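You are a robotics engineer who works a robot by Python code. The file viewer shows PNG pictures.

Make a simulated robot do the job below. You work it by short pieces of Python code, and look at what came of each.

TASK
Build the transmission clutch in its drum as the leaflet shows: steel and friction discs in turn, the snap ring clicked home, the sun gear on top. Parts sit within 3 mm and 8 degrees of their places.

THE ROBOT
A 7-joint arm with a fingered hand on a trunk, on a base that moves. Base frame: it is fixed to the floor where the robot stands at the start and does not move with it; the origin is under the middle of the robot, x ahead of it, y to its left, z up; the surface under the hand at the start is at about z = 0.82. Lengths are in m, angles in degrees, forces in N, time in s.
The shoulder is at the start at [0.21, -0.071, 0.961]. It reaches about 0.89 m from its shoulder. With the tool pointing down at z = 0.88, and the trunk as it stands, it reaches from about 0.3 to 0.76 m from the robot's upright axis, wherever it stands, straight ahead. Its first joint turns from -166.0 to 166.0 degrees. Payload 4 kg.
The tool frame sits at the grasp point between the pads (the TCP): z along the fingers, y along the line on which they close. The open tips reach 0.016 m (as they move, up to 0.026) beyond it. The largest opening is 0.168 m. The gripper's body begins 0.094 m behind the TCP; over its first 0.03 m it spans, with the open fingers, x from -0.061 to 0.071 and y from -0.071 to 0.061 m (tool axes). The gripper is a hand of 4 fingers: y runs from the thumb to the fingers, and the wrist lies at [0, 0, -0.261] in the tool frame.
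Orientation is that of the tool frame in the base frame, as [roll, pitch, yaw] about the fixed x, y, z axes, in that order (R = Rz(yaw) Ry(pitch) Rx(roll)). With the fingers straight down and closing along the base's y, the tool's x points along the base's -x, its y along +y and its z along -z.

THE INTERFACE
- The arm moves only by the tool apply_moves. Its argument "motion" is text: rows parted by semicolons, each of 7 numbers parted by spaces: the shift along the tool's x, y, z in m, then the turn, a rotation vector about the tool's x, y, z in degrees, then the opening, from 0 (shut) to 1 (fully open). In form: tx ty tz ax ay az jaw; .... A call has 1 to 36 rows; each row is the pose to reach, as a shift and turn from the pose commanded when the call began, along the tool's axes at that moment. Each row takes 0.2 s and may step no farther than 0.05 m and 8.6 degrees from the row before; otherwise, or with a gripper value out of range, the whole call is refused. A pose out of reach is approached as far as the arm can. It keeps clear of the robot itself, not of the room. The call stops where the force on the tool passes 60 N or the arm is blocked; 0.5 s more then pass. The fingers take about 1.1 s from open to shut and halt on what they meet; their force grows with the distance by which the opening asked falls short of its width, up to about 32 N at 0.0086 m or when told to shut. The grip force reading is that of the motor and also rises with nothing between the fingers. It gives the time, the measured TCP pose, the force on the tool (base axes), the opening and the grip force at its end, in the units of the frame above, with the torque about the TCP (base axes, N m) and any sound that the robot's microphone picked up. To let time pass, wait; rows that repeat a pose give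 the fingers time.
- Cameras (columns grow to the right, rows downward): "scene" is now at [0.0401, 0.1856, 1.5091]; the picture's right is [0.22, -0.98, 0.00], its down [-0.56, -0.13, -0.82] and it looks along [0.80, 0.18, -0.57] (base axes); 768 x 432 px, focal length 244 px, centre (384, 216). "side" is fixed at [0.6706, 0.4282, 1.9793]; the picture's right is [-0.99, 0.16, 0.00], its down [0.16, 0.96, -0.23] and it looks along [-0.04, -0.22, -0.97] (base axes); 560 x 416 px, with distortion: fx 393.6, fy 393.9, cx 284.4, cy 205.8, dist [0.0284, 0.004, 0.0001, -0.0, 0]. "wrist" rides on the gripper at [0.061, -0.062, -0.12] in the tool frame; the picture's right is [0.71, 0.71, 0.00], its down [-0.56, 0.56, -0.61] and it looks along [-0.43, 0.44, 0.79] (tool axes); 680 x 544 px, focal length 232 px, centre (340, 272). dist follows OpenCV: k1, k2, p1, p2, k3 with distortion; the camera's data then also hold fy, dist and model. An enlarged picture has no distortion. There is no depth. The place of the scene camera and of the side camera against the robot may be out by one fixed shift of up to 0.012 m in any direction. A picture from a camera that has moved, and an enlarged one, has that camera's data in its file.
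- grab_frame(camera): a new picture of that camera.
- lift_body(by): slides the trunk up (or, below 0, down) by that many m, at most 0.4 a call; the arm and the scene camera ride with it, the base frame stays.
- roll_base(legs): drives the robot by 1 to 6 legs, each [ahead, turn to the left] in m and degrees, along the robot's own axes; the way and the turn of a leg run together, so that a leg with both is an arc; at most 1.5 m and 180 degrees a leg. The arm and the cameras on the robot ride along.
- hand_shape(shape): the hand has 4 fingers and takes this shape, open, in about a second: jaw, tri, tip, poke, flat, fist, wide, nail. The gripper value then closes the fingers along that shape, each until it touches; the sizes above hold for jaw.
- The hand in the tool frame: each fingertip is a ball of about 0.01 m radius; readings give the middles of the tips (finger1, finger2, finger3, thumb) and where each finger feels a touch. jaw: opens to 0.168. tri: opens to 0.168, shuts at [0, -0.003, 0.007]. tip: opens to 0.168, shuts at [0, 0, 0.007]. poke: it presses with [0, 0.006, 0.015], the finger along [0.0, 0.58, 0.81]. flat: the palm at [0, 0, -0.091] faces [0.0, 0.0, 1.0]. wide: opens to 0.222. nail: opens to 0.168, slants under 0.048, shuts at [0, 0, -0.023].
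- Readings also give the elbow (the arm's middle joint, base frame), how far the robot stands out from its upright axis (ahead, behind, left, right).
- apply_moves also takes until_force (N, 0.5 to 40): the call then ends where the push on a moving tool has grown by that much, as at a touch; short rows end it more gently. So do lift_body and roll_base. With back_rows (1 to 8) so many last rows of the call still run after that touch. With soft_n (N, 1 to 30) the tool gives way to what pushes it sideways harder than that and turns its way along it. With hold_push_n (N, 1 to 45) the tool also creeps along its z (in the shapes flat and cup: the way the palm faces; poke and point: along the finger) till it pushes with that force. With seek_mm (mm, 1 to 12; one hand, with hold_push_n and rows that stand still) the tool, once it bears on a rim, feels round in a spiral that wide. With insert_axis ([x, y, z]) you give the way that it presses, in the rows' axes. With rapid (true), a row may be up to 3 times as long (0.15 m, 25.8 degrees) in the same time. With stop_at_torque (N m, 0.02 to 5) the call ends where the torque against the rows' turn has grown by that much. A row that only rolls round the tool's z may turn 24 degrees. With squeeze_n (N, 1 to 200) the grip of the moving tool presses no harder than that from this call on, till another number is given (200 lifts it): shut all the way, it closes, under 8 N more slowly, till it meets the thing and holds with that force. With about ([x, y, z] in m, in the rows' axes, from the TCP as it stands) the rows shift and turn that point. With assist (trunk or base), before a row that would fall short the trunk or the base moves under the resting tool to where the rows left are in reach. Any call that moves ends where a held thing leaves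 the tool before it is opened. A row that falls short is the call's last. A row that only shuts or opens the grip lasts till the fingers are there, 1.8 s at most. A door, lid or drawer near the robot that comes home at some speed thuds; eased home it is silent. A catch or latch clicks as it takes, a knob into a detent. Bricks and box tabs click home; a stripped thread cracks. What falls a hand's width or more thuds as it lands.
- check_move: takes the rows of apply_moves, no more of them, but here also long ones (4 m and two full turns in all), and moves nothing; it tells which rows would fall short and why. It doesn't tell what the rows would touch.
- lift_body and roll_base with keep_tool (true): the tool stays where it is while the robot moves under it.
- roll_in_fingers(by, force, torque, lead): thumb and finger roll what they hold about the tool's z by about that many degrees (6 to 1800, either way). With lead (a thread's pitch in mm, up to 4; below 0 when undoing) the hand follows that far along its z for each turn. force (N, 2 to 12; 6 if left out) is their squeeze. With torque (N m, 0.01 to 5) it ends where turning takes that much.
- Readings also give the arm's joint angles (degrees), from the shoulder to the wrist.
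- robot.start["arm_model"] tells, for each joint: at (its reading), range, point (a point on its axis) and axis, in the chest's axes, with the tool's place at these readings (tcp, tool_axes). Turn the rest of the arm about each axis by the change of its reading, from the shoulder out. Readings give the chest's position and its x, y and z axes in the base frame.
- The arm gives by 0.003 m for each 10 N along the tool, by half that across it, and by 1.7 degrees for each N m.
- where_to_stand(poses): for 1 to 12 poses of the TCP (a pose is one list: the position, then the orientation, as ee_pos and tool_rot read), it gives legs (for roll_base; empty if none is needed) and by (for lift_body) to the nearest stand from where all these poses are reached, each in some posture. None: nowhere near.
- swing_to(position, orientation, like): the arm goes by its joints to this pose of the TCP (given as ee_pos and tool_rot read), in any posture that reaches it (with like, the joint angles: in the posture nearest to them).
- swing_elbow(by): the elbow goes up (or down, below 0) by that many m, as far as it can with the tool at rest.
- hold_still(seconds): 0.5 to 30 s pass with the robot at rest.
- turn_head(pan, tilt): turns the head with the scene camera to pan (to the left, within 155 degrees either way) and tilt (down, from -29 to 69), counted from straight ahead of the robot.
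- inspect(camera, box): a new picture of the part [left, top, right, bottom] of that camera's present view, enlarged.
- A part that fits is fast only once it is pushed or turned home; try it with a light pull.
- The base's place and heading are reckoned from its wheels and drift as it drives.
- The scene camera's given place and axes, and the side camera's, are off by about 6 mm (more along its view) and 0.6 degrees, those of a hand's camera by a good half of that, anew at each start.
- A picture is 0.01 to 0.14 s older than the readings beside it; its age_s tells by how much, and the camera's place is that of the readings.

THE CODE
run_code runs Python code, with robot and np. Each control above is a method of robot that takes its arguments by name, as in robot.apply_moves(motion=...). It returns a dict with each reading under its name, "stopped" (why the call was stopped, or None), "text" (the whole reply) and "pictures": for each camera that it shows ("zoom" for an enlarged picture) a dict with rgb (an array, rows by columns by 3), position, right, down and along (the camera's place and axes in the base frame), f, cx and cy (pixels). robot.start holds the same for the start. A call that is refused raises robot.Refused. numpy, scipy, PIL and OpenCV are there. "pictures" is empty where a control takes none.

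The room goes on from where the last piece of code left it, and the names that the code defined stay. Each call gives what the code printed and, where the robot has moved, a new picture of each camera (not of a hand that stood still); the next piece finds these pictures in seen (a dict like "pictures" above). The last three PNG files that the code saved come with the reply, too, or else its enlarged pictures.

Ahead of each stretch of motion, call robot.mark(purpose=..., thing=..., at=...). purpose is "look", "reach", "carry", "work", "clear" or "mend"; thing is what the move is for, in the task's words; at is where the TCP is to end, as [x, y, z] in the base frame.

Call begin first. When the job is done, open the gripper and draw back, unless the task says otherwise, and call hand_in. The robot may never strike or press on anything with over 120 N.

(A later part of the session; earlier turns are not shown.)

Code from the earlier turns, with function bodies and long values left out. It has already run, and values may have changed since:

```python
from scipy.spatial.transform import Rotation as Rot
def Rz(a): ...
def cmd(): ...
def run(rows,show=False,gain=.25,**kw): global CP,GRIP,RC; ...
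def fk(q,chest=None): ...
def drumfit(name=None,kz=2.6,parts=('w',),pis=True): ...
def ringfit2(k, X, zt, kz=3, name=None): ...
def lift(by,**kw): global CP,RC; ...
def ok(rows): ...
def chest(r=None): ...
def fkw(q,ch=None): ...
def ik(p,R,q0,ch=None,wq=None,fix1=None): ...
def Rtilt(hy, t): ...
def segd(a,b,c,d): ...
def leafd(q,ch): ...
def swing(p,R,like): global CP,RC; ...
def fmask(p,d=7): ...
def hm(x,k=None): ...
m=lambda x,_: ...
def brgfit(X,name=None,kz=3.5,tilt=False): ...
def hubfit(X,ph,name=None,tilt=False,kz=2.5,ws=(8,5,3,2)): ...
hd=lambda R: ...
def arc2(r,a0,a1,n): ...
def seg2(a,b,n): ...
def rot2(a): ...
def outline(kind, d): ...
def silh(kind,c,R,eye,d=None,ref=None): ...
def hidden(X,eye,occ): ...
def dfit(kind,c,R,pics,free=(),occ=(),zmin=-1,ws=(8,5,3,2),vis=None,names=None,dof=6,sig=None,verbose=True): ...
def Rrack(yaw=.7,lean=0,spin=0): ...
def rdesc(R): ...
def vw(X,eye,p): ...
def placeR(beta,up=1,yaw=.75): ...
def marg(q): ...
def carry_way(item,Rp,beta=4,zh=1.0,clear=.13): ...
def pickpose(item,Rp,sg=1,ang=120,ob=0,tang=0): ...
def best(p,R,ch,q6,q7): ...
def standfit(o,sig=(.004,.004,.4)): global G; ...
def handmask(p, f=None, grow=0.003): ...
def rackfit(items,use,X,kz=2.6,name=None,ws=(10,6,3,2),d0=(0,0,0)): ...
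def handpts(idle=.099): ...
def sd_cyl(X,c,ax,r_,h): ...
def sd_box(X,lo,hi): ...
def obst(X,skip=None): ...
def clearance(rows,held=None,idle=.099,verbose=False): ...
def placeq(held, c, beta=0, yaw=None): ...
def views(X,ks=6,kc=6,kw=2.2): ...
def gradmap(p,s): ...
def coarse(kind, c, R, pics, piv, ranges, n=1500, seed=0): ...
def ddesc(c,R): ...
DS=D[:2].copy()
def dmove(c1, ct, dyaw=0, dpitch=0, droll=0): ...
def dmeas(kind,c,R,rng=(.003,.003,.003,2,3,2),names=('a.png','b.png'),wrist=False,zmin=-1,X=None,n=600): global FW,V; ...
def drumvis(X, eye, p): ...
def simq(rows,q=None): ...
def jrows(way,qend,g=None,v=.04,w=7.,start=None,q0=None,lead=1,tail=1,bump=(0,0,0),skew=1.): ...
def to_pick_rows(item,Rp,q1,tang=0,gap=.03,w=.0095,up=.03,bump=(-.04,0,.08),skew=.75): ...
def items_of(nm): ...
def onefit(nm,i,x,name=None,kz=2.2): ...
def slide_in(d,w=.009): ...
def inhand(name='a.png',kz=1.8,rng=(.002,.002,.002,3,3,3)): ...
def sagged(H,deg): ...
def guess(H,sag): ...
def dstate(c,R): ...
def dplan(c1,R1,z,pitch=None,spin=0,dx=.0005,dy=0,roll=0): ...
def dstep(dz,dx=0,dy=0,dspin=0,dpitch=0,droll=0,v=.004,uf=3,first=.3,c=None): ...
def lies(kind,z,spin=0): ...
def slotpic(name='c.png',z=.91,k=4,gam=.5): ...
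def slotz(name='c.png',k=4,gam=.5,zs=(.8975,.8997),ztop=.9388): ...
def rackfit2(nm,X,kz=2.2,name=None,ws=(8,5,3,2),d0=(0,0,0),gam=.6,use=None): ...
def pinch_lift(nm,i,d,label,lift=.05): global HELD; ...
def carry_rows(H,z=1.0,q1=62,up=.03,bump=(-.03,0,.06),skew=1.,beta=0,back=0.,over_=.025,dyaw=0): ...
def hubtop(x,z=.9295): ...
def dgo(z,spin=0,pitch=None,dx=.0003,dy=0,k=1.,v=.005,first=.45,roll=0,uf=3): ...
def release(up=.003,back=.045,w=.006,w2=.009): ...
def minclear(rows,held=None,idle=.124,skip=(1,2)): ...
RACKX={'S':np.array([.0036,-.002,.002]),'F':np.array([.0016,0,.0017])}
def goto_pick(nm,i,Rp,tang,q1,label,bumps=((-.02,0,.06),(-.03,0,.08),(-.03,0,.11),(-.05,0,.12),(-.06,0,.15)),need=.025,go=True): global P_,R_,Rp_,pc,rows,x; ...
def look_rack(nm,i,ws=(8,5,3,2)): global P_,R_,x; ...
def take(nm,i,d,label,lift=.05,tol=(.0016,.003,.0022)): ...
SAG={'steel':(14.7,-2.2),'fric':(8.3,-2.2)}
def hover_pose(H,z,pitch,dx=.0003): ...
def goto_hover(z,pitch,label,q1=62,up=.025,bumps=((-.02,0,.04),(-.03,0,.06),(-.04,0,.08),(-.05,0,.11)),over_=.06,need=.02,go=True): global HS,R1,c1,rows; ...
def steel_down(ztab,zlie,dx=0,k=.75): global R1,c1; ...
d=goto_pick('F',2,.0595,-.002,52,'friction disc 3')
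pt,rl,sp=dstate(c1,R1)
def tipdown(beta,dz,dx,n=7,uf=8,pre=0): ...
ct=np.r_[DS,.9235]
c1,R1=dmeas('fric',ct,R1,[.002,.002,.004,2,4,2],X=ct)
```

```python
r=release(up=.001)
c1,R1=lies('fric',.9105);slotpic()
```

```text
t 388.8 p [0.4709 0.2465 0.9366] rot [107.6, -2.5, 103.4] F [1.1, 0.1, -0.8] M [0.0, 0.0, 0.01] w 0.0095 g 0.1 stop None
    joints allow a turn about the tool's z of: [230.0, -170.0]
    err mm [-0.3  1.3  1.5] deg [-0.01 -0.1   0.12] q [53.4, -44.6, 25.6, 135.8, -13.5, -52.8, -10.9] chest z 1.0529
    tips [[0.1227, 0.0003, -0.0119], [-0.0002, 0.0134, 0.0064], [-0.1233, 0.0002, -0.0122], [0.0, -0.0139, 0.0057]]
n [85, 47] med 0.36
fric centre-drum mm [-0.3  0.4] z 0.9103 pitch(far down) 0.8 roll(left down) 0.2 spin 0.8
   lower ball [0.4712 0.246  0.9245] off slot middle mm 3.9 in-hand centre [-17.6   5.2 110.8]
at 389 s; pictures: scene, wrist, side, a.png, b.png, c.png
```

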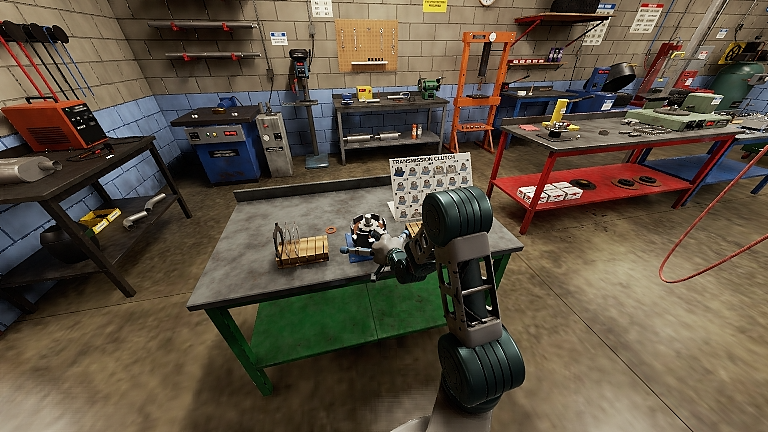

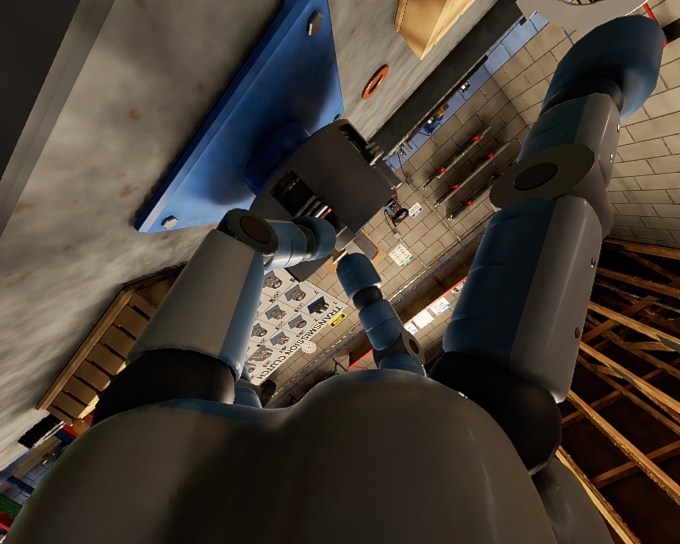

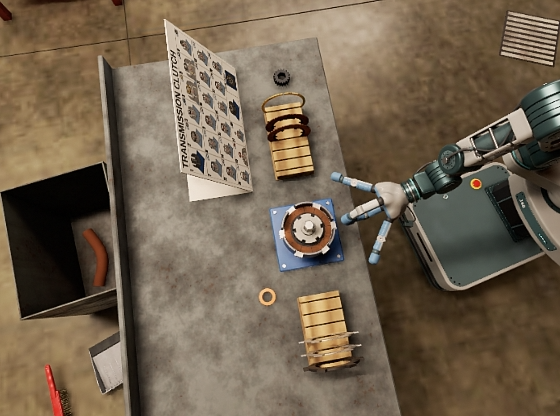

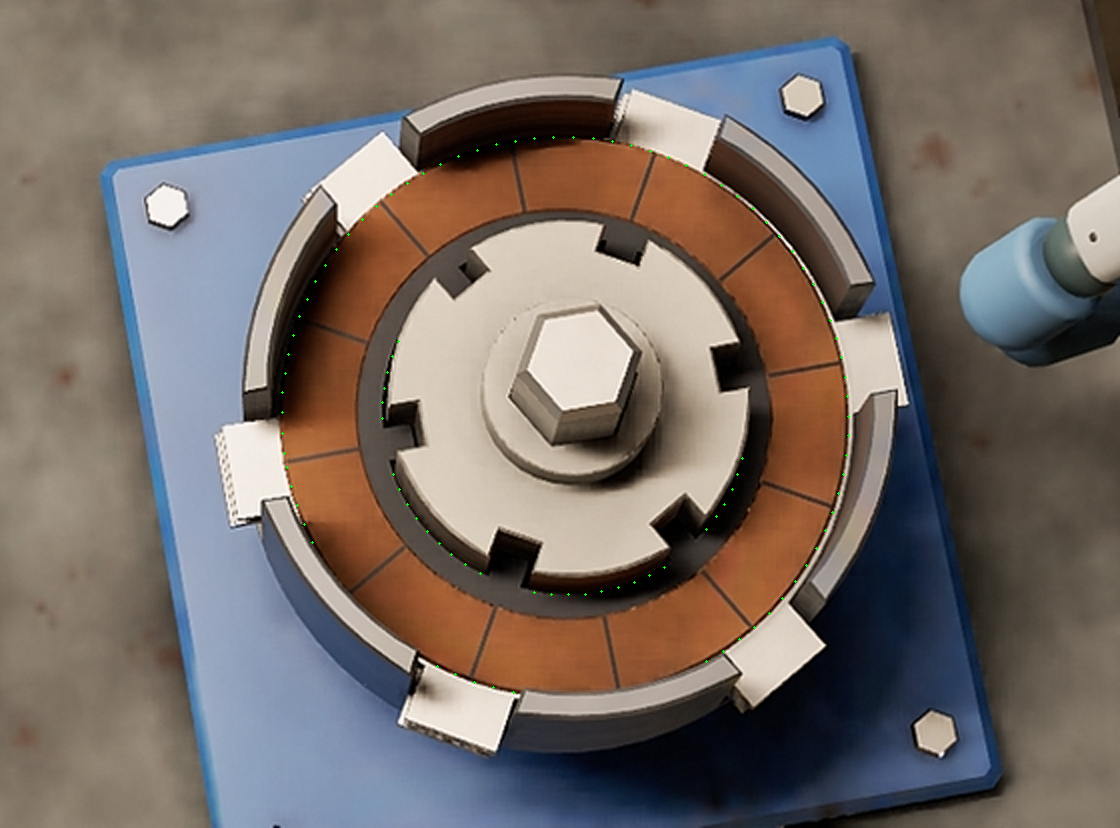

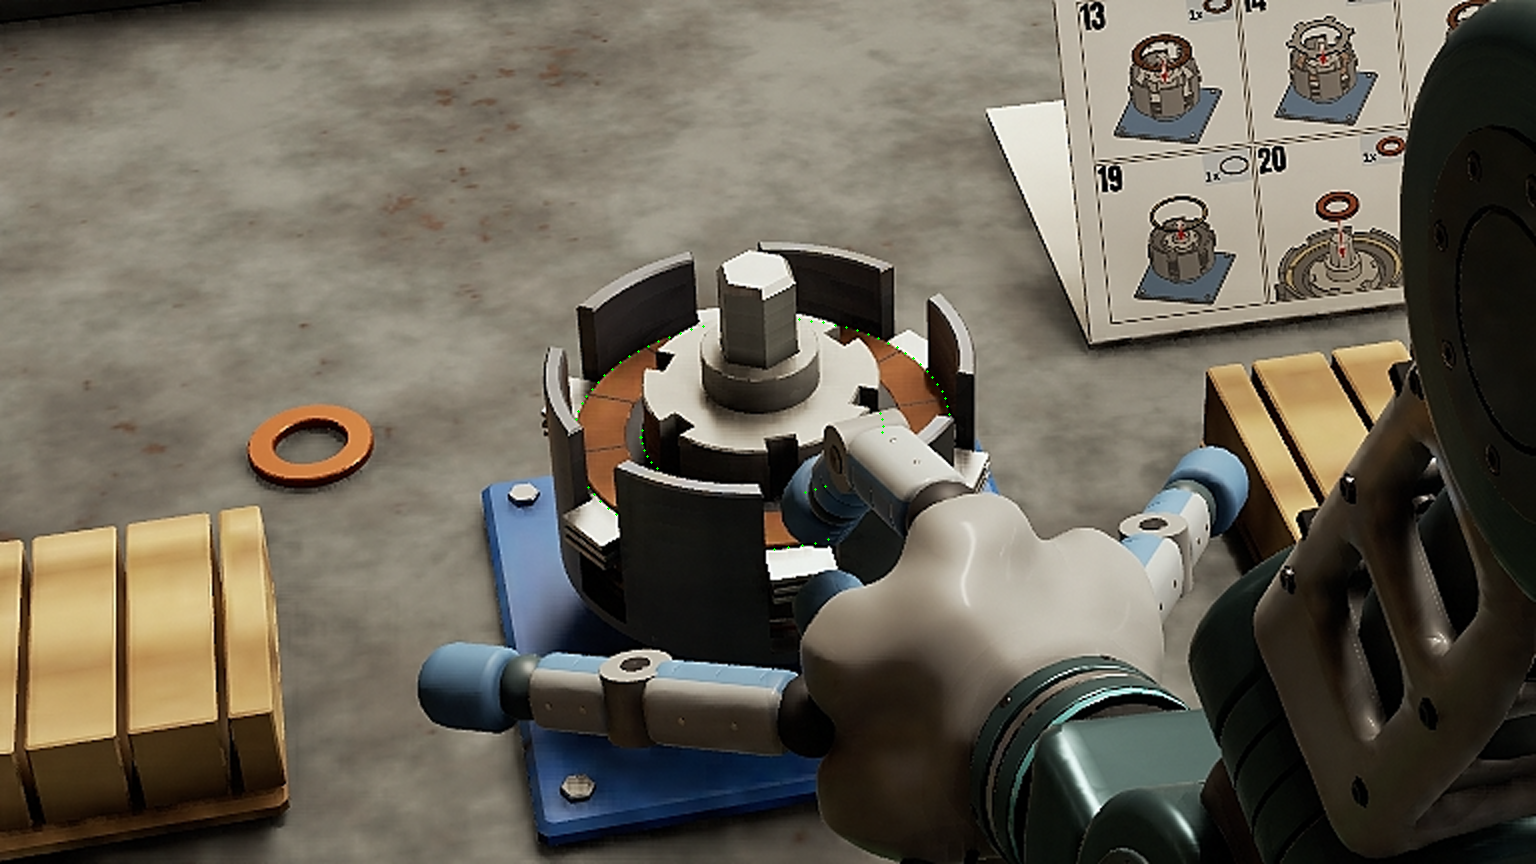

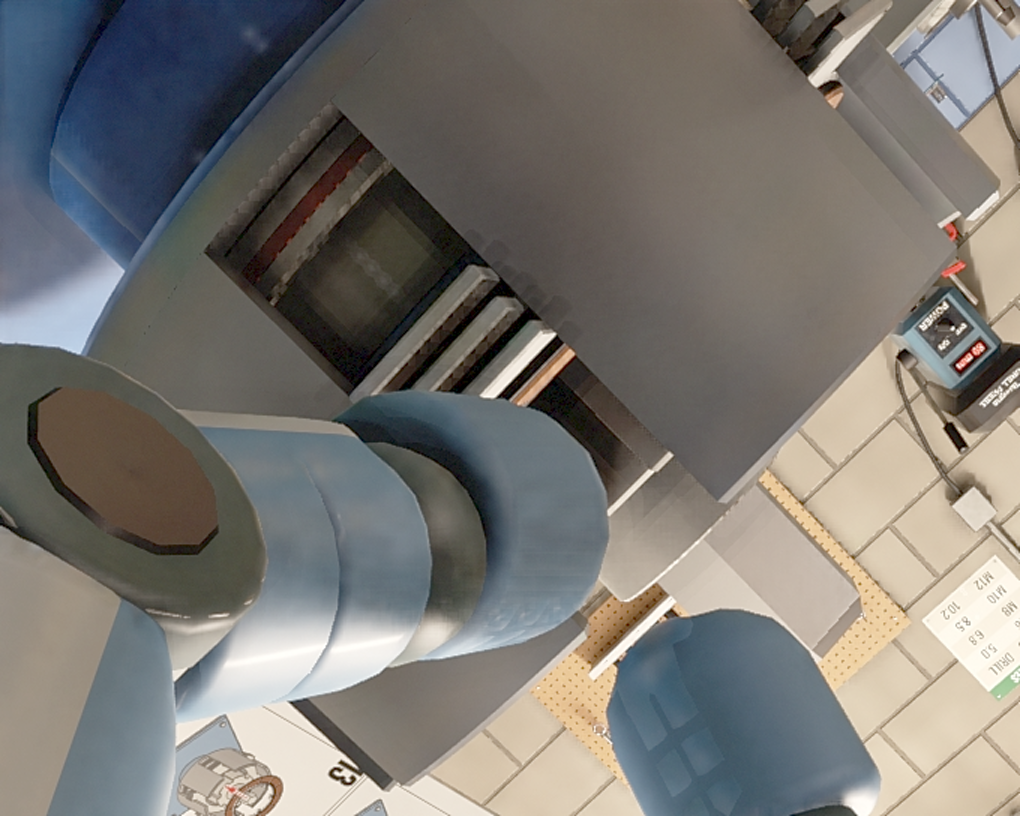

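```python
d=goto_pick('S',3,.0695,-.0003,-8,'steel disc 4')
r=None
if d is not None and abs(d[0])<.006 and abs(d[1])<.005 and abs(d[2]-.03)<.006:
    r=take('S',3,d,'steel disc 4',.055,tol=(.002,.003,.003))
    if r: goto_hover(.966,10,'steel disc 4',go=False,need=.028)
```

```text
bump (-0.03, 0, 0.08) min clearance 0.042 18
sim end [ -1. -24.  28.  84.  27.  31. 105.] err 0.0000 min margin 10 max step 11.0
t 392.9 p [0.5177 0.5355 0.9941] rot [179.5, -40.1, 1.7] F [-0.7, -0.5, 0.3] M [0.02, -0.01, -0.02] w 0.01 g 0.1 stop None
    joints allow a turn about the tool's z of: [60.0, -270.0]
    err mm [-1.5  0.8 -1.1] deg [-0.38 -0.11 -0.29] q [-2.7, -21.5, 27.7, 85.0, 27.0, 30.5, 105.2] chest z 1.053
n [295] med 0.58
rack shift mm [ 2.5 -1.8  5.2] tcp(cam) [0.5172 0.5347 0.9951]
target in tool mm [ 2.6 -0.7 29.3]
t 394.6 p [0.5415 0.535  0.9729] rot [179.5, -40.1, 1.8] F [-0.3, -0.1, 0.1] M [0.0, 0.01, 0.01] w 0.01 g 0.0 stop None
    joints allow a turn about the tool's z of: [60.0, -270.0]
    err mm [ 3.8 -0.7 -0.9] deg [-0.01 -0.04 -0.02] q [-2.5, -19.7, 33.3, 80.5, 25.3, 29.3, 104.9] chest z 1.053
    tips [[0.1241, 0.0003, -0.0117], [-0.0002, 0.0134, 0.0064], [-0.1237, 0.0001, -0.0118], [0.0, -0.0139, 0.0057]]
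n [253] med 0.54
rack shift mm [ 3.1 -1.1  1.9] tcp(cam) [0.5401 0.5352 0.9717]
target in tool mm [-1.5 -1.1 -0.5]
t 396.0 p [0.5414 0.5352 0.9728] rot [179.5, -40.1, 1.8] F [-0.2, 0.1, 0.6] M [0.0, 0.04, 0.0] w 0.0009 g 30.2 stop None
    mean force: [-0.21, 0.09, -0.1]
    touch: [-, [0.0004, 0.0003, 0.005], -, [-0.0004, -0.0011, 0.0049]]
    joints allow a turn about the tool's z of: [60.0, -270.0]
    err mm [ 2.8 -0.3 -0.8] deg [-0.01 -0.03 -0.01] q [-2.5, -19.7, 33.3, 80.5, 25.3, 29.2, 104.9] chest z 1.053
    tips [[0.1117, 0.0003, -0.0028], [0.0001, 0.0068, 0.0049], [-0.1113, -0.0001, -0.0032], [-0.0003, -0.0078, 0.0054]]
held centre [-13.8  -0.   74.8]
t 397.7 p [0.5402 0.5347 1.0284] rot [179.5, -40.0, 1.9] F [0.6, 0.0, -1.6] M [-0.01, 0.03, 0.01] w 0.0009 g 30.0 stop None
    touch: [-, [-0.0002, 0.0004, 0.0049], -, [0.0005, -0.0006, 0.0052]]
    joints allow a turn about the tool's z of: [70.0, -270.0]
    err mm [ 0.9 -0.7  0. ] deg [-0.01  0.08  0.09] q [-4.2, -17.7, 30.5, 73.4, 28.1, 38.2, 99.5] chest z 1.053
    tips [[0.0985, -0.0006, 0.0048], [0.0001, 0.0068, 0.0049], [-0.0977, 0.0001, 0.0049], [-0.0003, -0.0078, 0.0054]]
bump (-0.03, 0, 0.06) min clearance 0.039 24
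sim end [ 69. -64.  46. 117. -20. -77. -20.] err 0.0000 min margin 22 max step 8.0
at 398 s; pictures: scene, wrist, side, a.png
```

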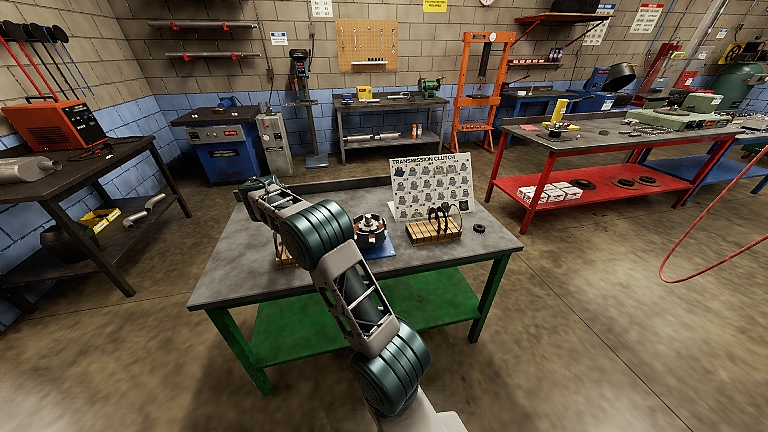

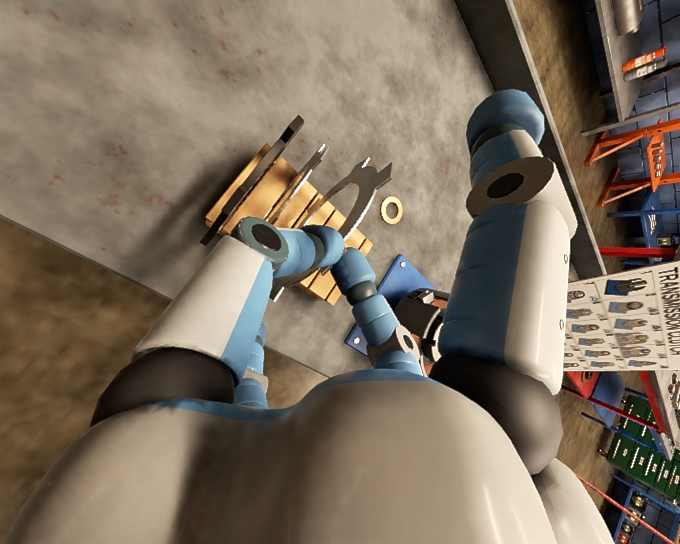

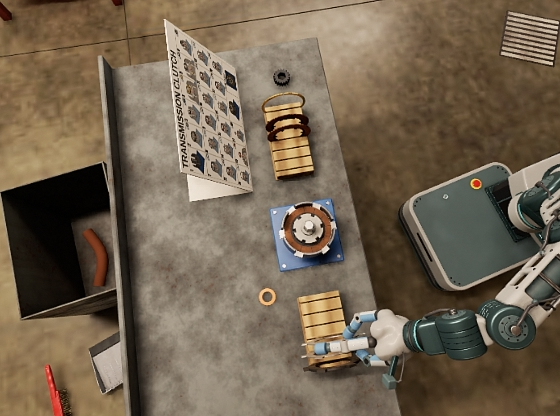

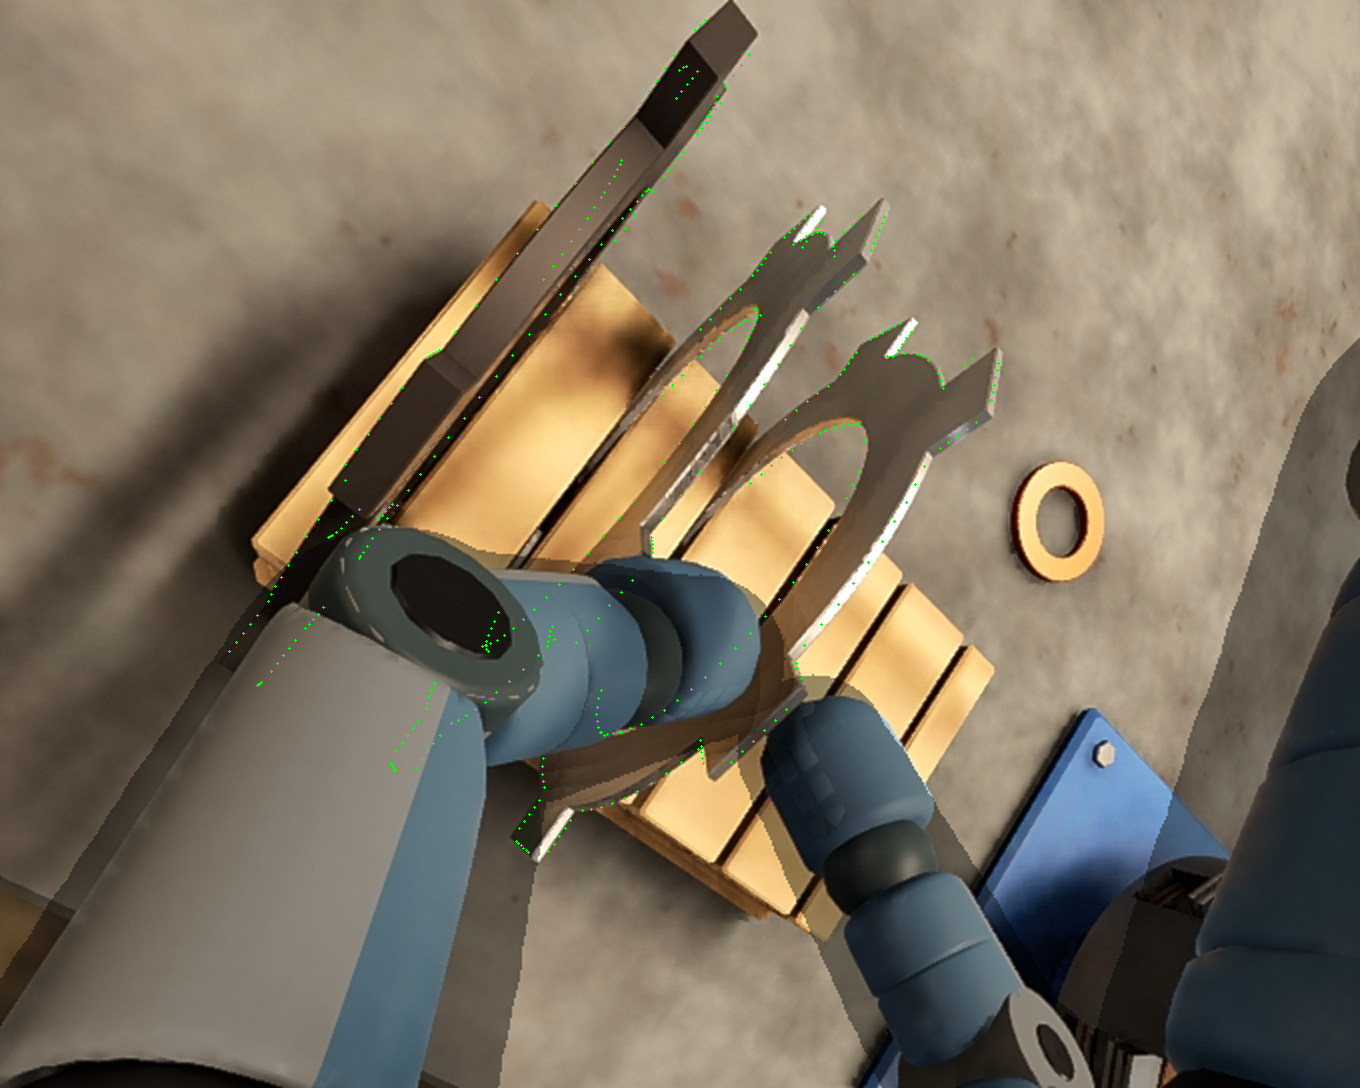

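```python
hover_pose.__defaults__=(-.001,)
goto_hover(.966,10,'steel disc 4',need=.028)
pt,rl,sp=dstate(c1,R1)
if abs(c1[:2]-DS).max()<.007 and abs(sp)<4 and 6<pt<14 and c1[2]>.958:
    ct,Rd=dgo(.942,spin=0,k=.75,v=.004,first=.35)
    c1,R1=dmeas('steel',ct,Rd,[.003,.003,.004,3,5,2],X=ct)
```

```text
bump (-0.03, 0, 0.06) min clearance 0.039 24
sim end [ 69. -64.  45. 117. -20. -77. -20.] err 0.0000 min margin 22 max step 8.0
t 403.0 p [0.5035 0.2506 0.9748] rot [85.2, 0.9, 103.8] F [-0.3, -0.3, -1.6] M [0.03, 0.13, 0.0] w 0.0009 g 30.2 stop None
    touch: [-, [-0.0001, 0.0022, 0.0041], -, [-0.0003, -0.0009, 0.0062]]
    joints allow a turn about the tool's z of: [250.0, -250.0]
    err mm [-0.2 -1.6 -0.3] deg [0.2  0.12 0.03] q [69.1, -62.8, 46.1, 116.8, -26.0, -76.4, -25.7] chest z 1.053
n [211, 174] med 0.43
steel centre-drum mm [-0.6 -1. ] z 0.9640 pitch(far down) 10.5 roll(left down) 0.2 spin -0.2
   lower ball [0.5087 0.2527 0.9704] off slot middle mm 1.7 in-hand centre [-17.6 -20.1  71.7]
t 404.6 p [0.5044 0.252  0.9513] rot [85.2, 0.8, 103.8] F [0.3, -1.0, -1.6] M [-0.01, 0.11, -0.02] w 0.0009 g 30.2 stop None
    touch: [-, [-0.0003, 0.0021, 0.0038], -, [-0.0006, -0.0007, 0.0055]]
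    joints allow a turn about the tool's z of: [250.0, -250.0]
    err mm [ 0.  -0.3 -1.8] deg [ 0.25  0.11 -0.12] q [71.4, -65.8, 51.2, 113.0, -25.9, -77.9, -25.8] chest z 1.053
n [200, 151] med 0.43
steel centre-drum mm [-0.3  1. ] z 0.9415 pitch(far down) 11.5 roll(left down) 0.2 spin 0.2
   lower ball [0.5105 0.2535 0.9475] off slot middle mm 2.1 in-hand centre [-16.1 -19.4  70.6]
at 405 s; pictures: scene, wrist, side, a.png, b.png
```

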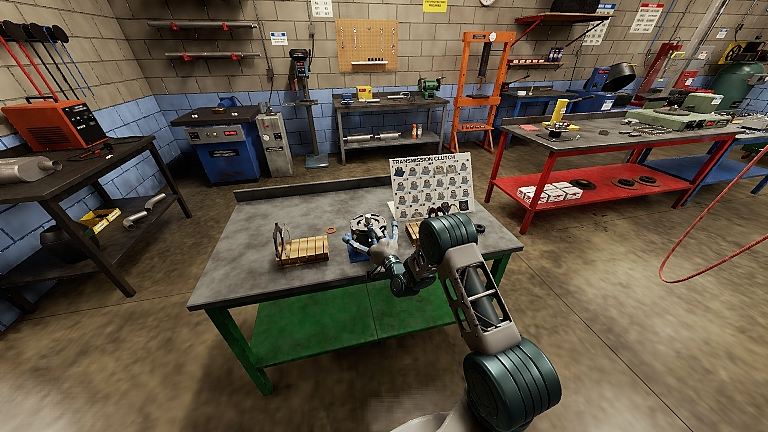

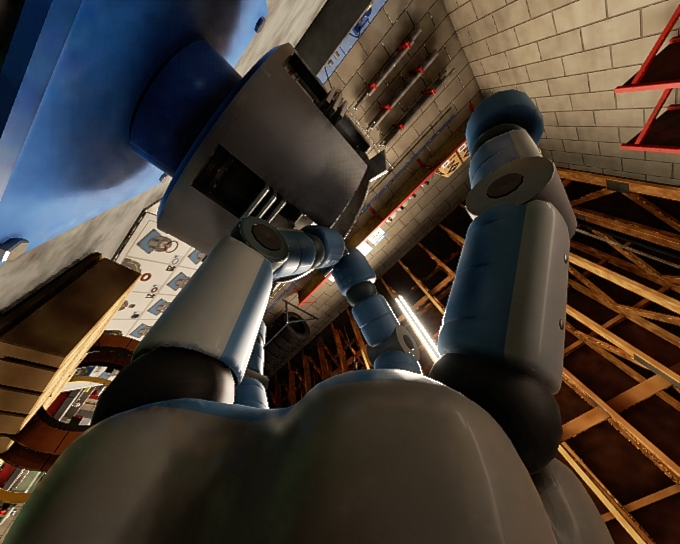

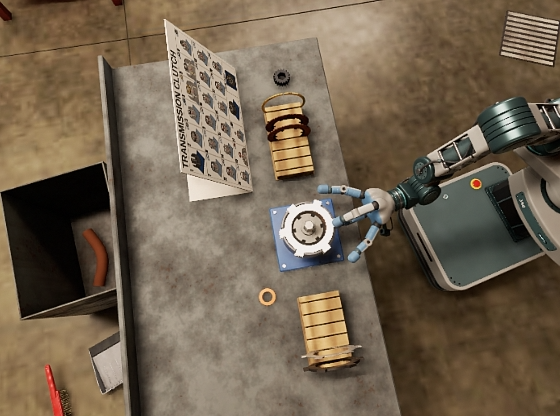

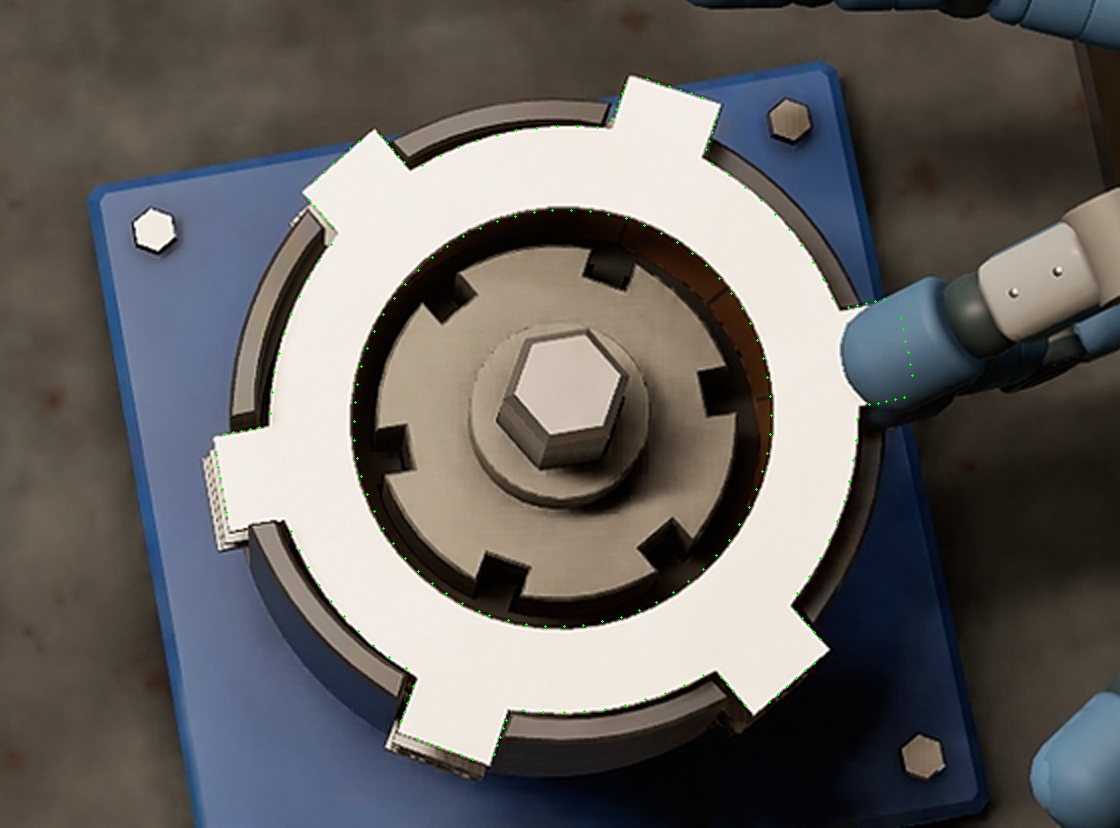

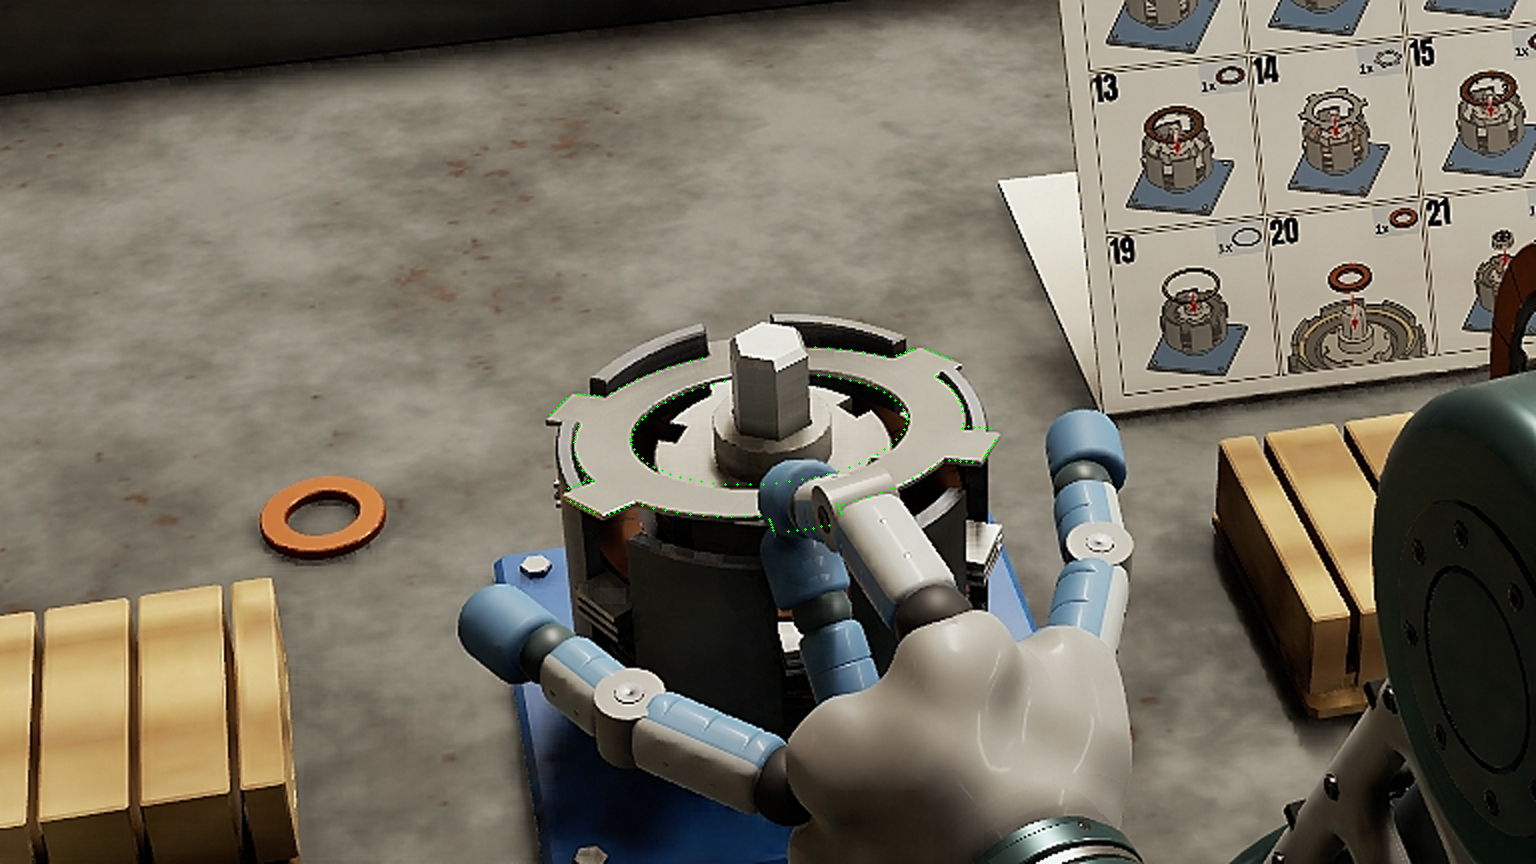

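```python
steel_down(.9093,.9131,dx=-.0002,k=.75)
```

```text
t 405.9 p [0.5039 0.2515 0.9335] rot [85.2, 0.8, 103.8] F [-0.6, 0.3, 0.0] M [0.04, 0.08, 0.01] w 0.0009 g 30.2 stop None
    touch: [-, [-0.0001, 0.0019, 0.0035], -, [0.0002, -0.0013, 0.006]]
    joints allow a turn about the tool's z of: [250.0, -250.0]
    err mm [-0.5 -0.2 -2. ] deg [0.18 0.08 0.06] q [73.5, -68.2, 55.2, 109.7, -25.8, -78.6, -25.7] chest z 1.053
n [178, 104] med 0.42
steel centre-drum mm [-0.1 -0.1] z 0.9240 pitch(far down) 10.0 roll(left down) 0.2 spin 0.3
   lower ball [0.5087 0.2525 0.9308] off slot middle mm 1.5 in-hand centre [-16.8 -20.4  72.3]
t 408.2 p [0.4695 0.2458 0.938 ] rot [85.0, 0.9, 103.9] F [-0.4, -0.1, 0.7] M [0.03, 0.02, 0.0] w 0.0083 g 0.1 stop None
    joints allow a turn about the tool's z of: [250.0, -220.0]
    err mm [-0.1 -1.   0. ] deg [ 0.09 -0.15  0.15] q [81.2, -76.9, 53.7, 113.3, -26.1, -81.1, -26.3] chest z 1.053
    tips [[0.1218, -0.0007, -0.0107], [0.0004, 0.0139, 0.0065], [-0.1215, -0.0002, -0.0109], [-0.0008, -0.0132, 0.0073]]
n [175, 90] med 0.43
steel centre-drum mm [-0.   0.2] z 0.9128 pitch(far down) 0.3 roll(left down) -0.0 spin 0.1
   lower ball [0.4782 0.2474 0.9287] off slot middle mm 3.5 in-hand centre [-18.5 -37.8 104.4]
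at 408 s; pictures: scene, wrist, side, a.png, b.png, c.png
```

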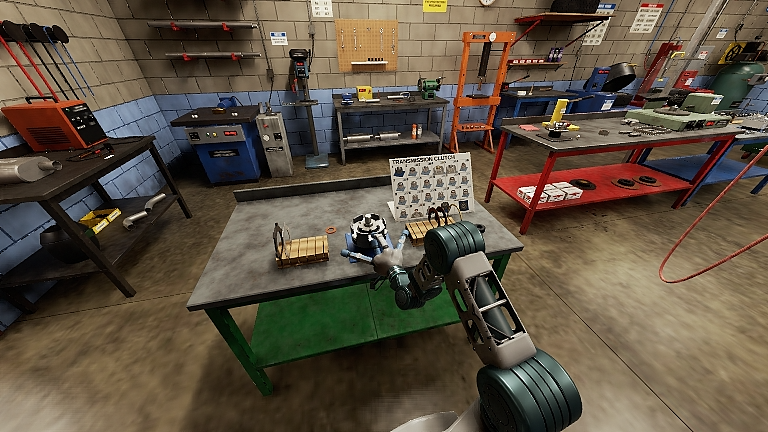

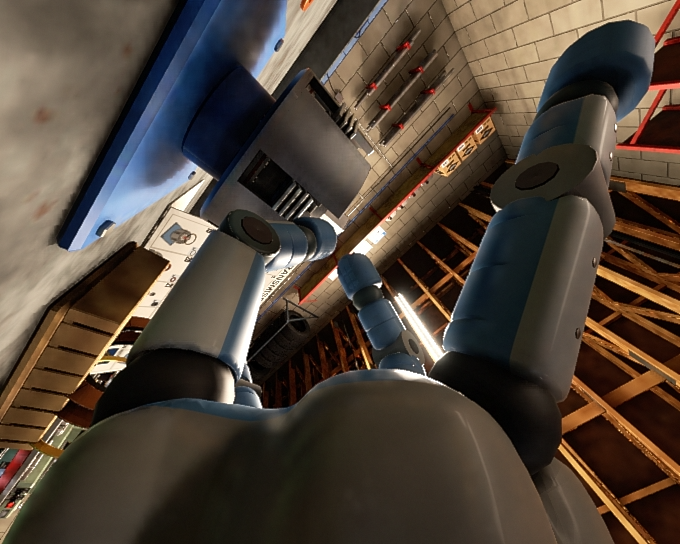

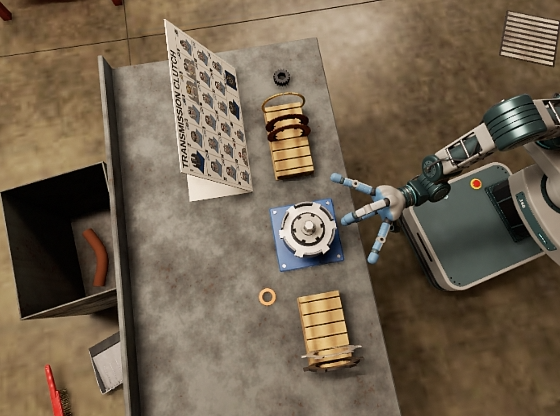

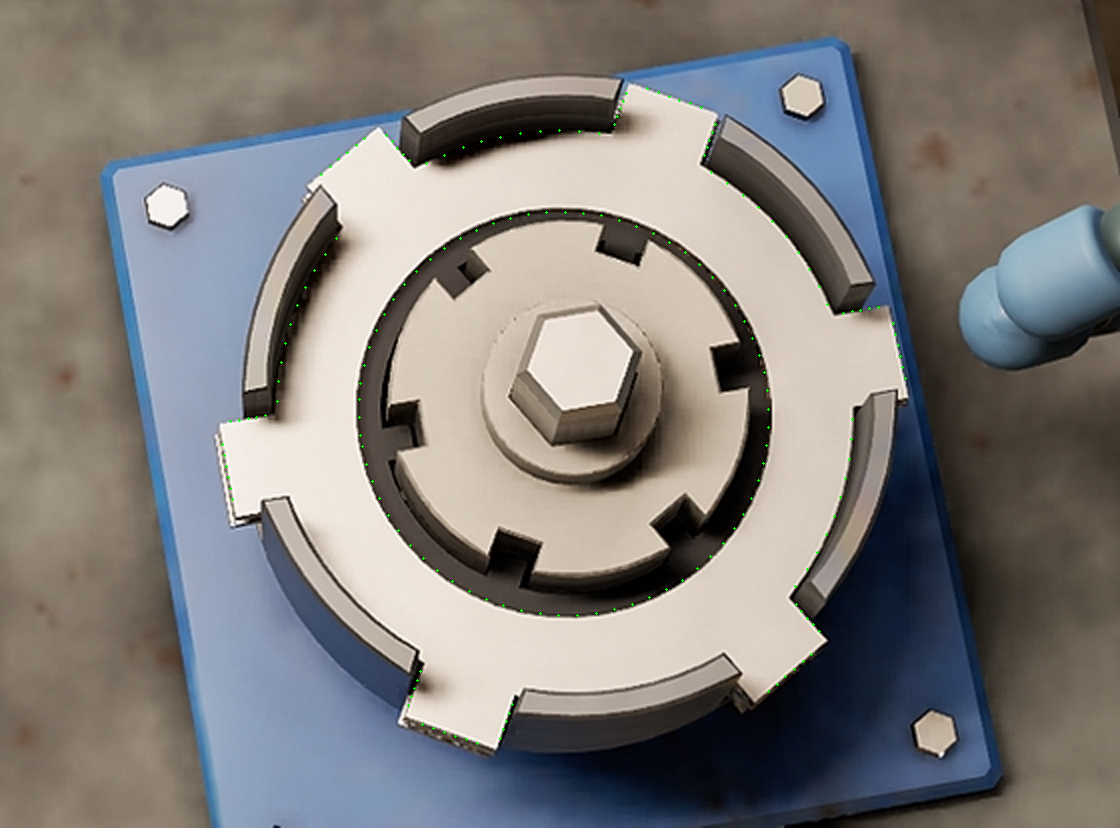

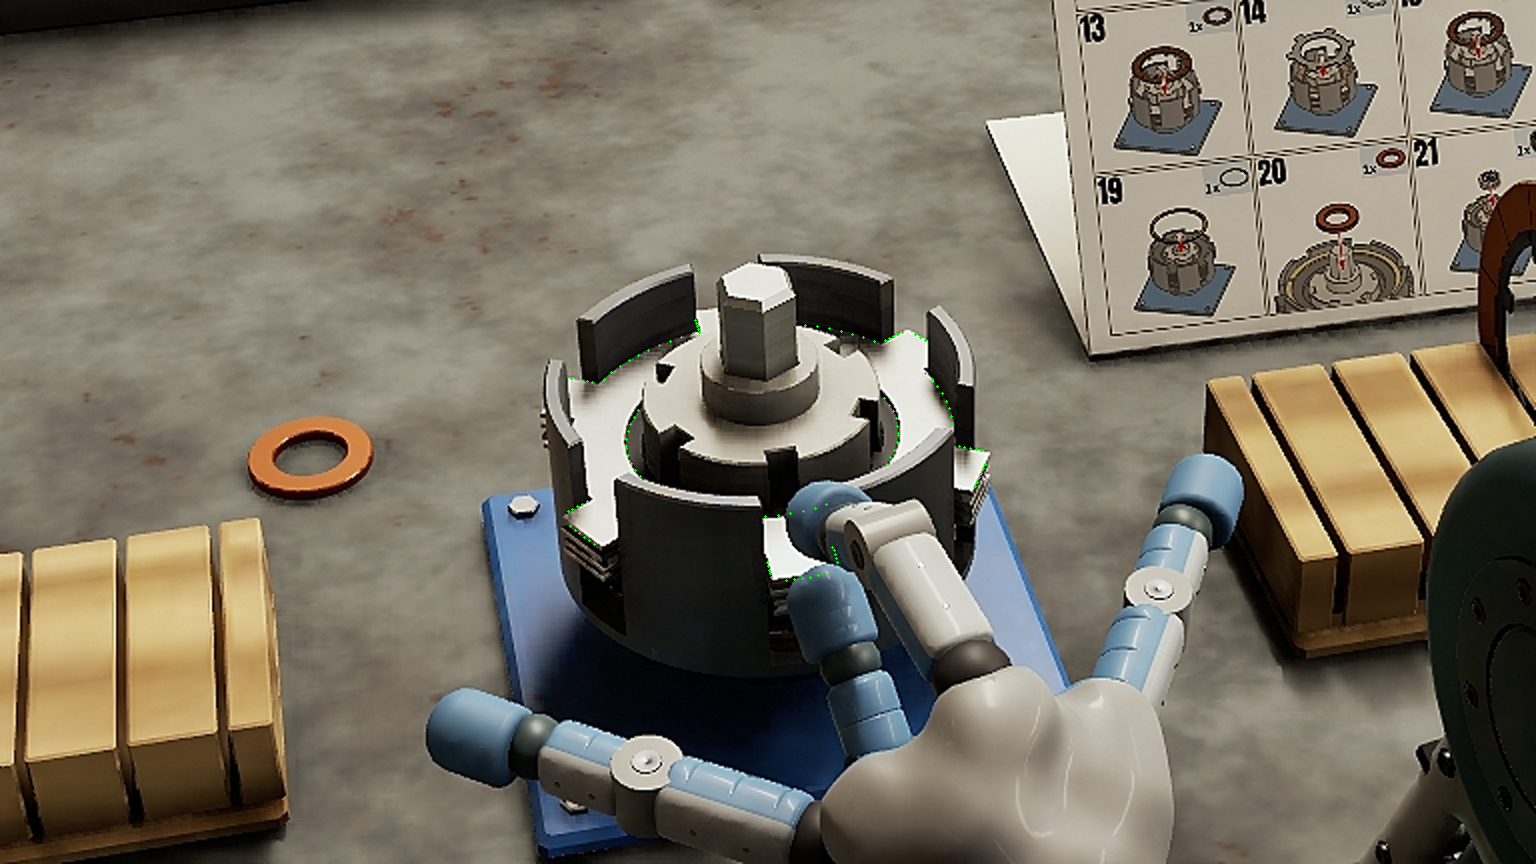

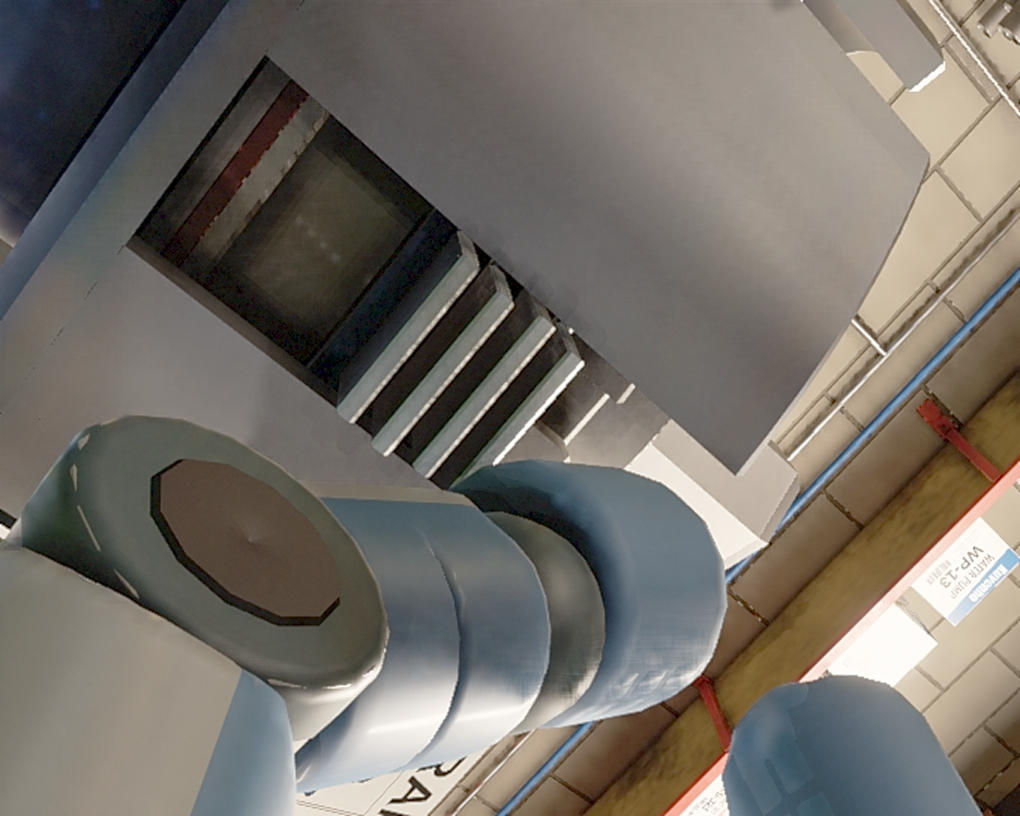

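```python
d=goto_pick('F',3,.0595,-.002,54,'friction disc 4')
r=None
if d is not None and abs(d[0])<.006 and abs(d[1])<.005 and abs(d[2]-.03)<.006:
    r=take('F',3,d,'friction disc 4',.05,tol=(.002,.003,.003))
    if r: goto_hover(.968,14,'friction disc 4',go=False,up=.02,need=.028)
```

```text
bump (-0.02, 0, 0.06) min clearance 0.034 20
sim end [ 57. -16.  34.  78. -20.  30.  78.] err 0.0000 min margin 23 max step 8.0
t 412.7 p [ 0.5336 -0.038   0.9778] rot [180.0, -40.1, 1.8] F [-0.5, -1.0, -0.7] M [-0.04, -0.02, 0.01] w 0.0079 g 0.1 stop None
    joints allow a turn about the tool's z of: [90.0, -250.0]
    err mm [1.3 1.8 0.4] deg [ 0.   -0.1   0.09] q [54.6, -13.0, 33.5, 79.0, -21.0, 29.4, 77.6] chest z 1.0535
n [222] med 0.39
rack shift mm [2.1 0.8 2.5] tcp(cam) [ 0.534  -0.0392  0.9779]
target in tool mm [-0.9  0.5 29.2]
t 414.4 p [ 0.5523 -0.0393  0.9541] rot [179.9, -40.1, 1.9] F [0.1, -0.9, 0.2] M [0.03, 0.01, 0.01] w 0.0079 g 0.1 stop None
    joints allow a turn about the tool's z of: [90.0, -250.0]
    err mm [-0.  -0.6 -0.5] deg [-0.09 -0.09  0.07] q [53.3, -12.2, 38.6, 75.4, -20.4, 27.9, 77.2] chest z 1.0535
    tips [[0.124, -0.0005, -0.0131], [0.0004, 0.0139, 0.0065], [-0.1234, 0.0002, -0.0132], [-0.0005, -0.0131, 0.0061]]
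n [202] med 0.51
rack shift mm [1.4 0.9 3.3] tcp(cam) [ 0.5517 -0.041   0.9544]
target in tool mm [ 0.6 -1.6 -1.2]
t 416.1 p [ 0.5523 -0.0398  0.9539] rot [180.0, -40.0, 1.9] F [-0.6, -0.3, -0.6] M [0.0, 0.01, -0.01] w 0.0004 g 30.3 stop None
    mean force: [-0.1, -0.3, -0.17]
    touch: [-, [0.0004, 0.0007, 0.0063], -, [0.0, -0.0019, 0.0041]]
    joints allow a turn about the tool's z of: [90.0, -250.0]
    err mm [-0.  -1.  -0.6] deg [0.   0.04 0.12] q [53.3, -12.2, 38.6, 75.4, -20.3, 27.9, 77.2] chest z 1.0535
    tips [[0.1038, -0.0002, 0.0028], [-0.0007, 0.0063, 0.0059], [-0.1041, -0.0001, 0.0025], [-0.0001, -0.008, 0.0044]]
held centre [-11.4  -0.   63.8]
t 417.7 p [ 0.5511 -0.0403  1.0026] rot [180.0, -40.0, 1.9] F [-0.6, 0.9, -0.8] M [0.01, 0.05, 0.03] w 0.0004 g 30.0 stop None
    touch: [-, [-0.0002, 0.0014, 0.0059], -, [-0.0004, -0.0021, 0.0049]]
    joints allow a turn about the tool's z of: [90.0, -260.0]
    err mm [-1.2 -1.2 -1.7] deg [0.   0.03 0.09] q [52.5, -10.7, 35.9, 69.8, -22.7, 35.8, 80.5] chest z 1.0535
    tips [[0.0975, 0.0004, 0.0048], [-0.0007, 0.0063, 0.0059], [-0.0964, -0.0001, 0.0045], [-0.0001, -0.008, 0.0044]]
bump (-0.02, 0, 0.04) min clearance 0.043 22
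sim end [ 58. -52.  34. 124. -13. -62. -11.] err 0.0000 min margin 21 max step 6.0
at 418 s; pictures: scene, wrist, side, a.png
```

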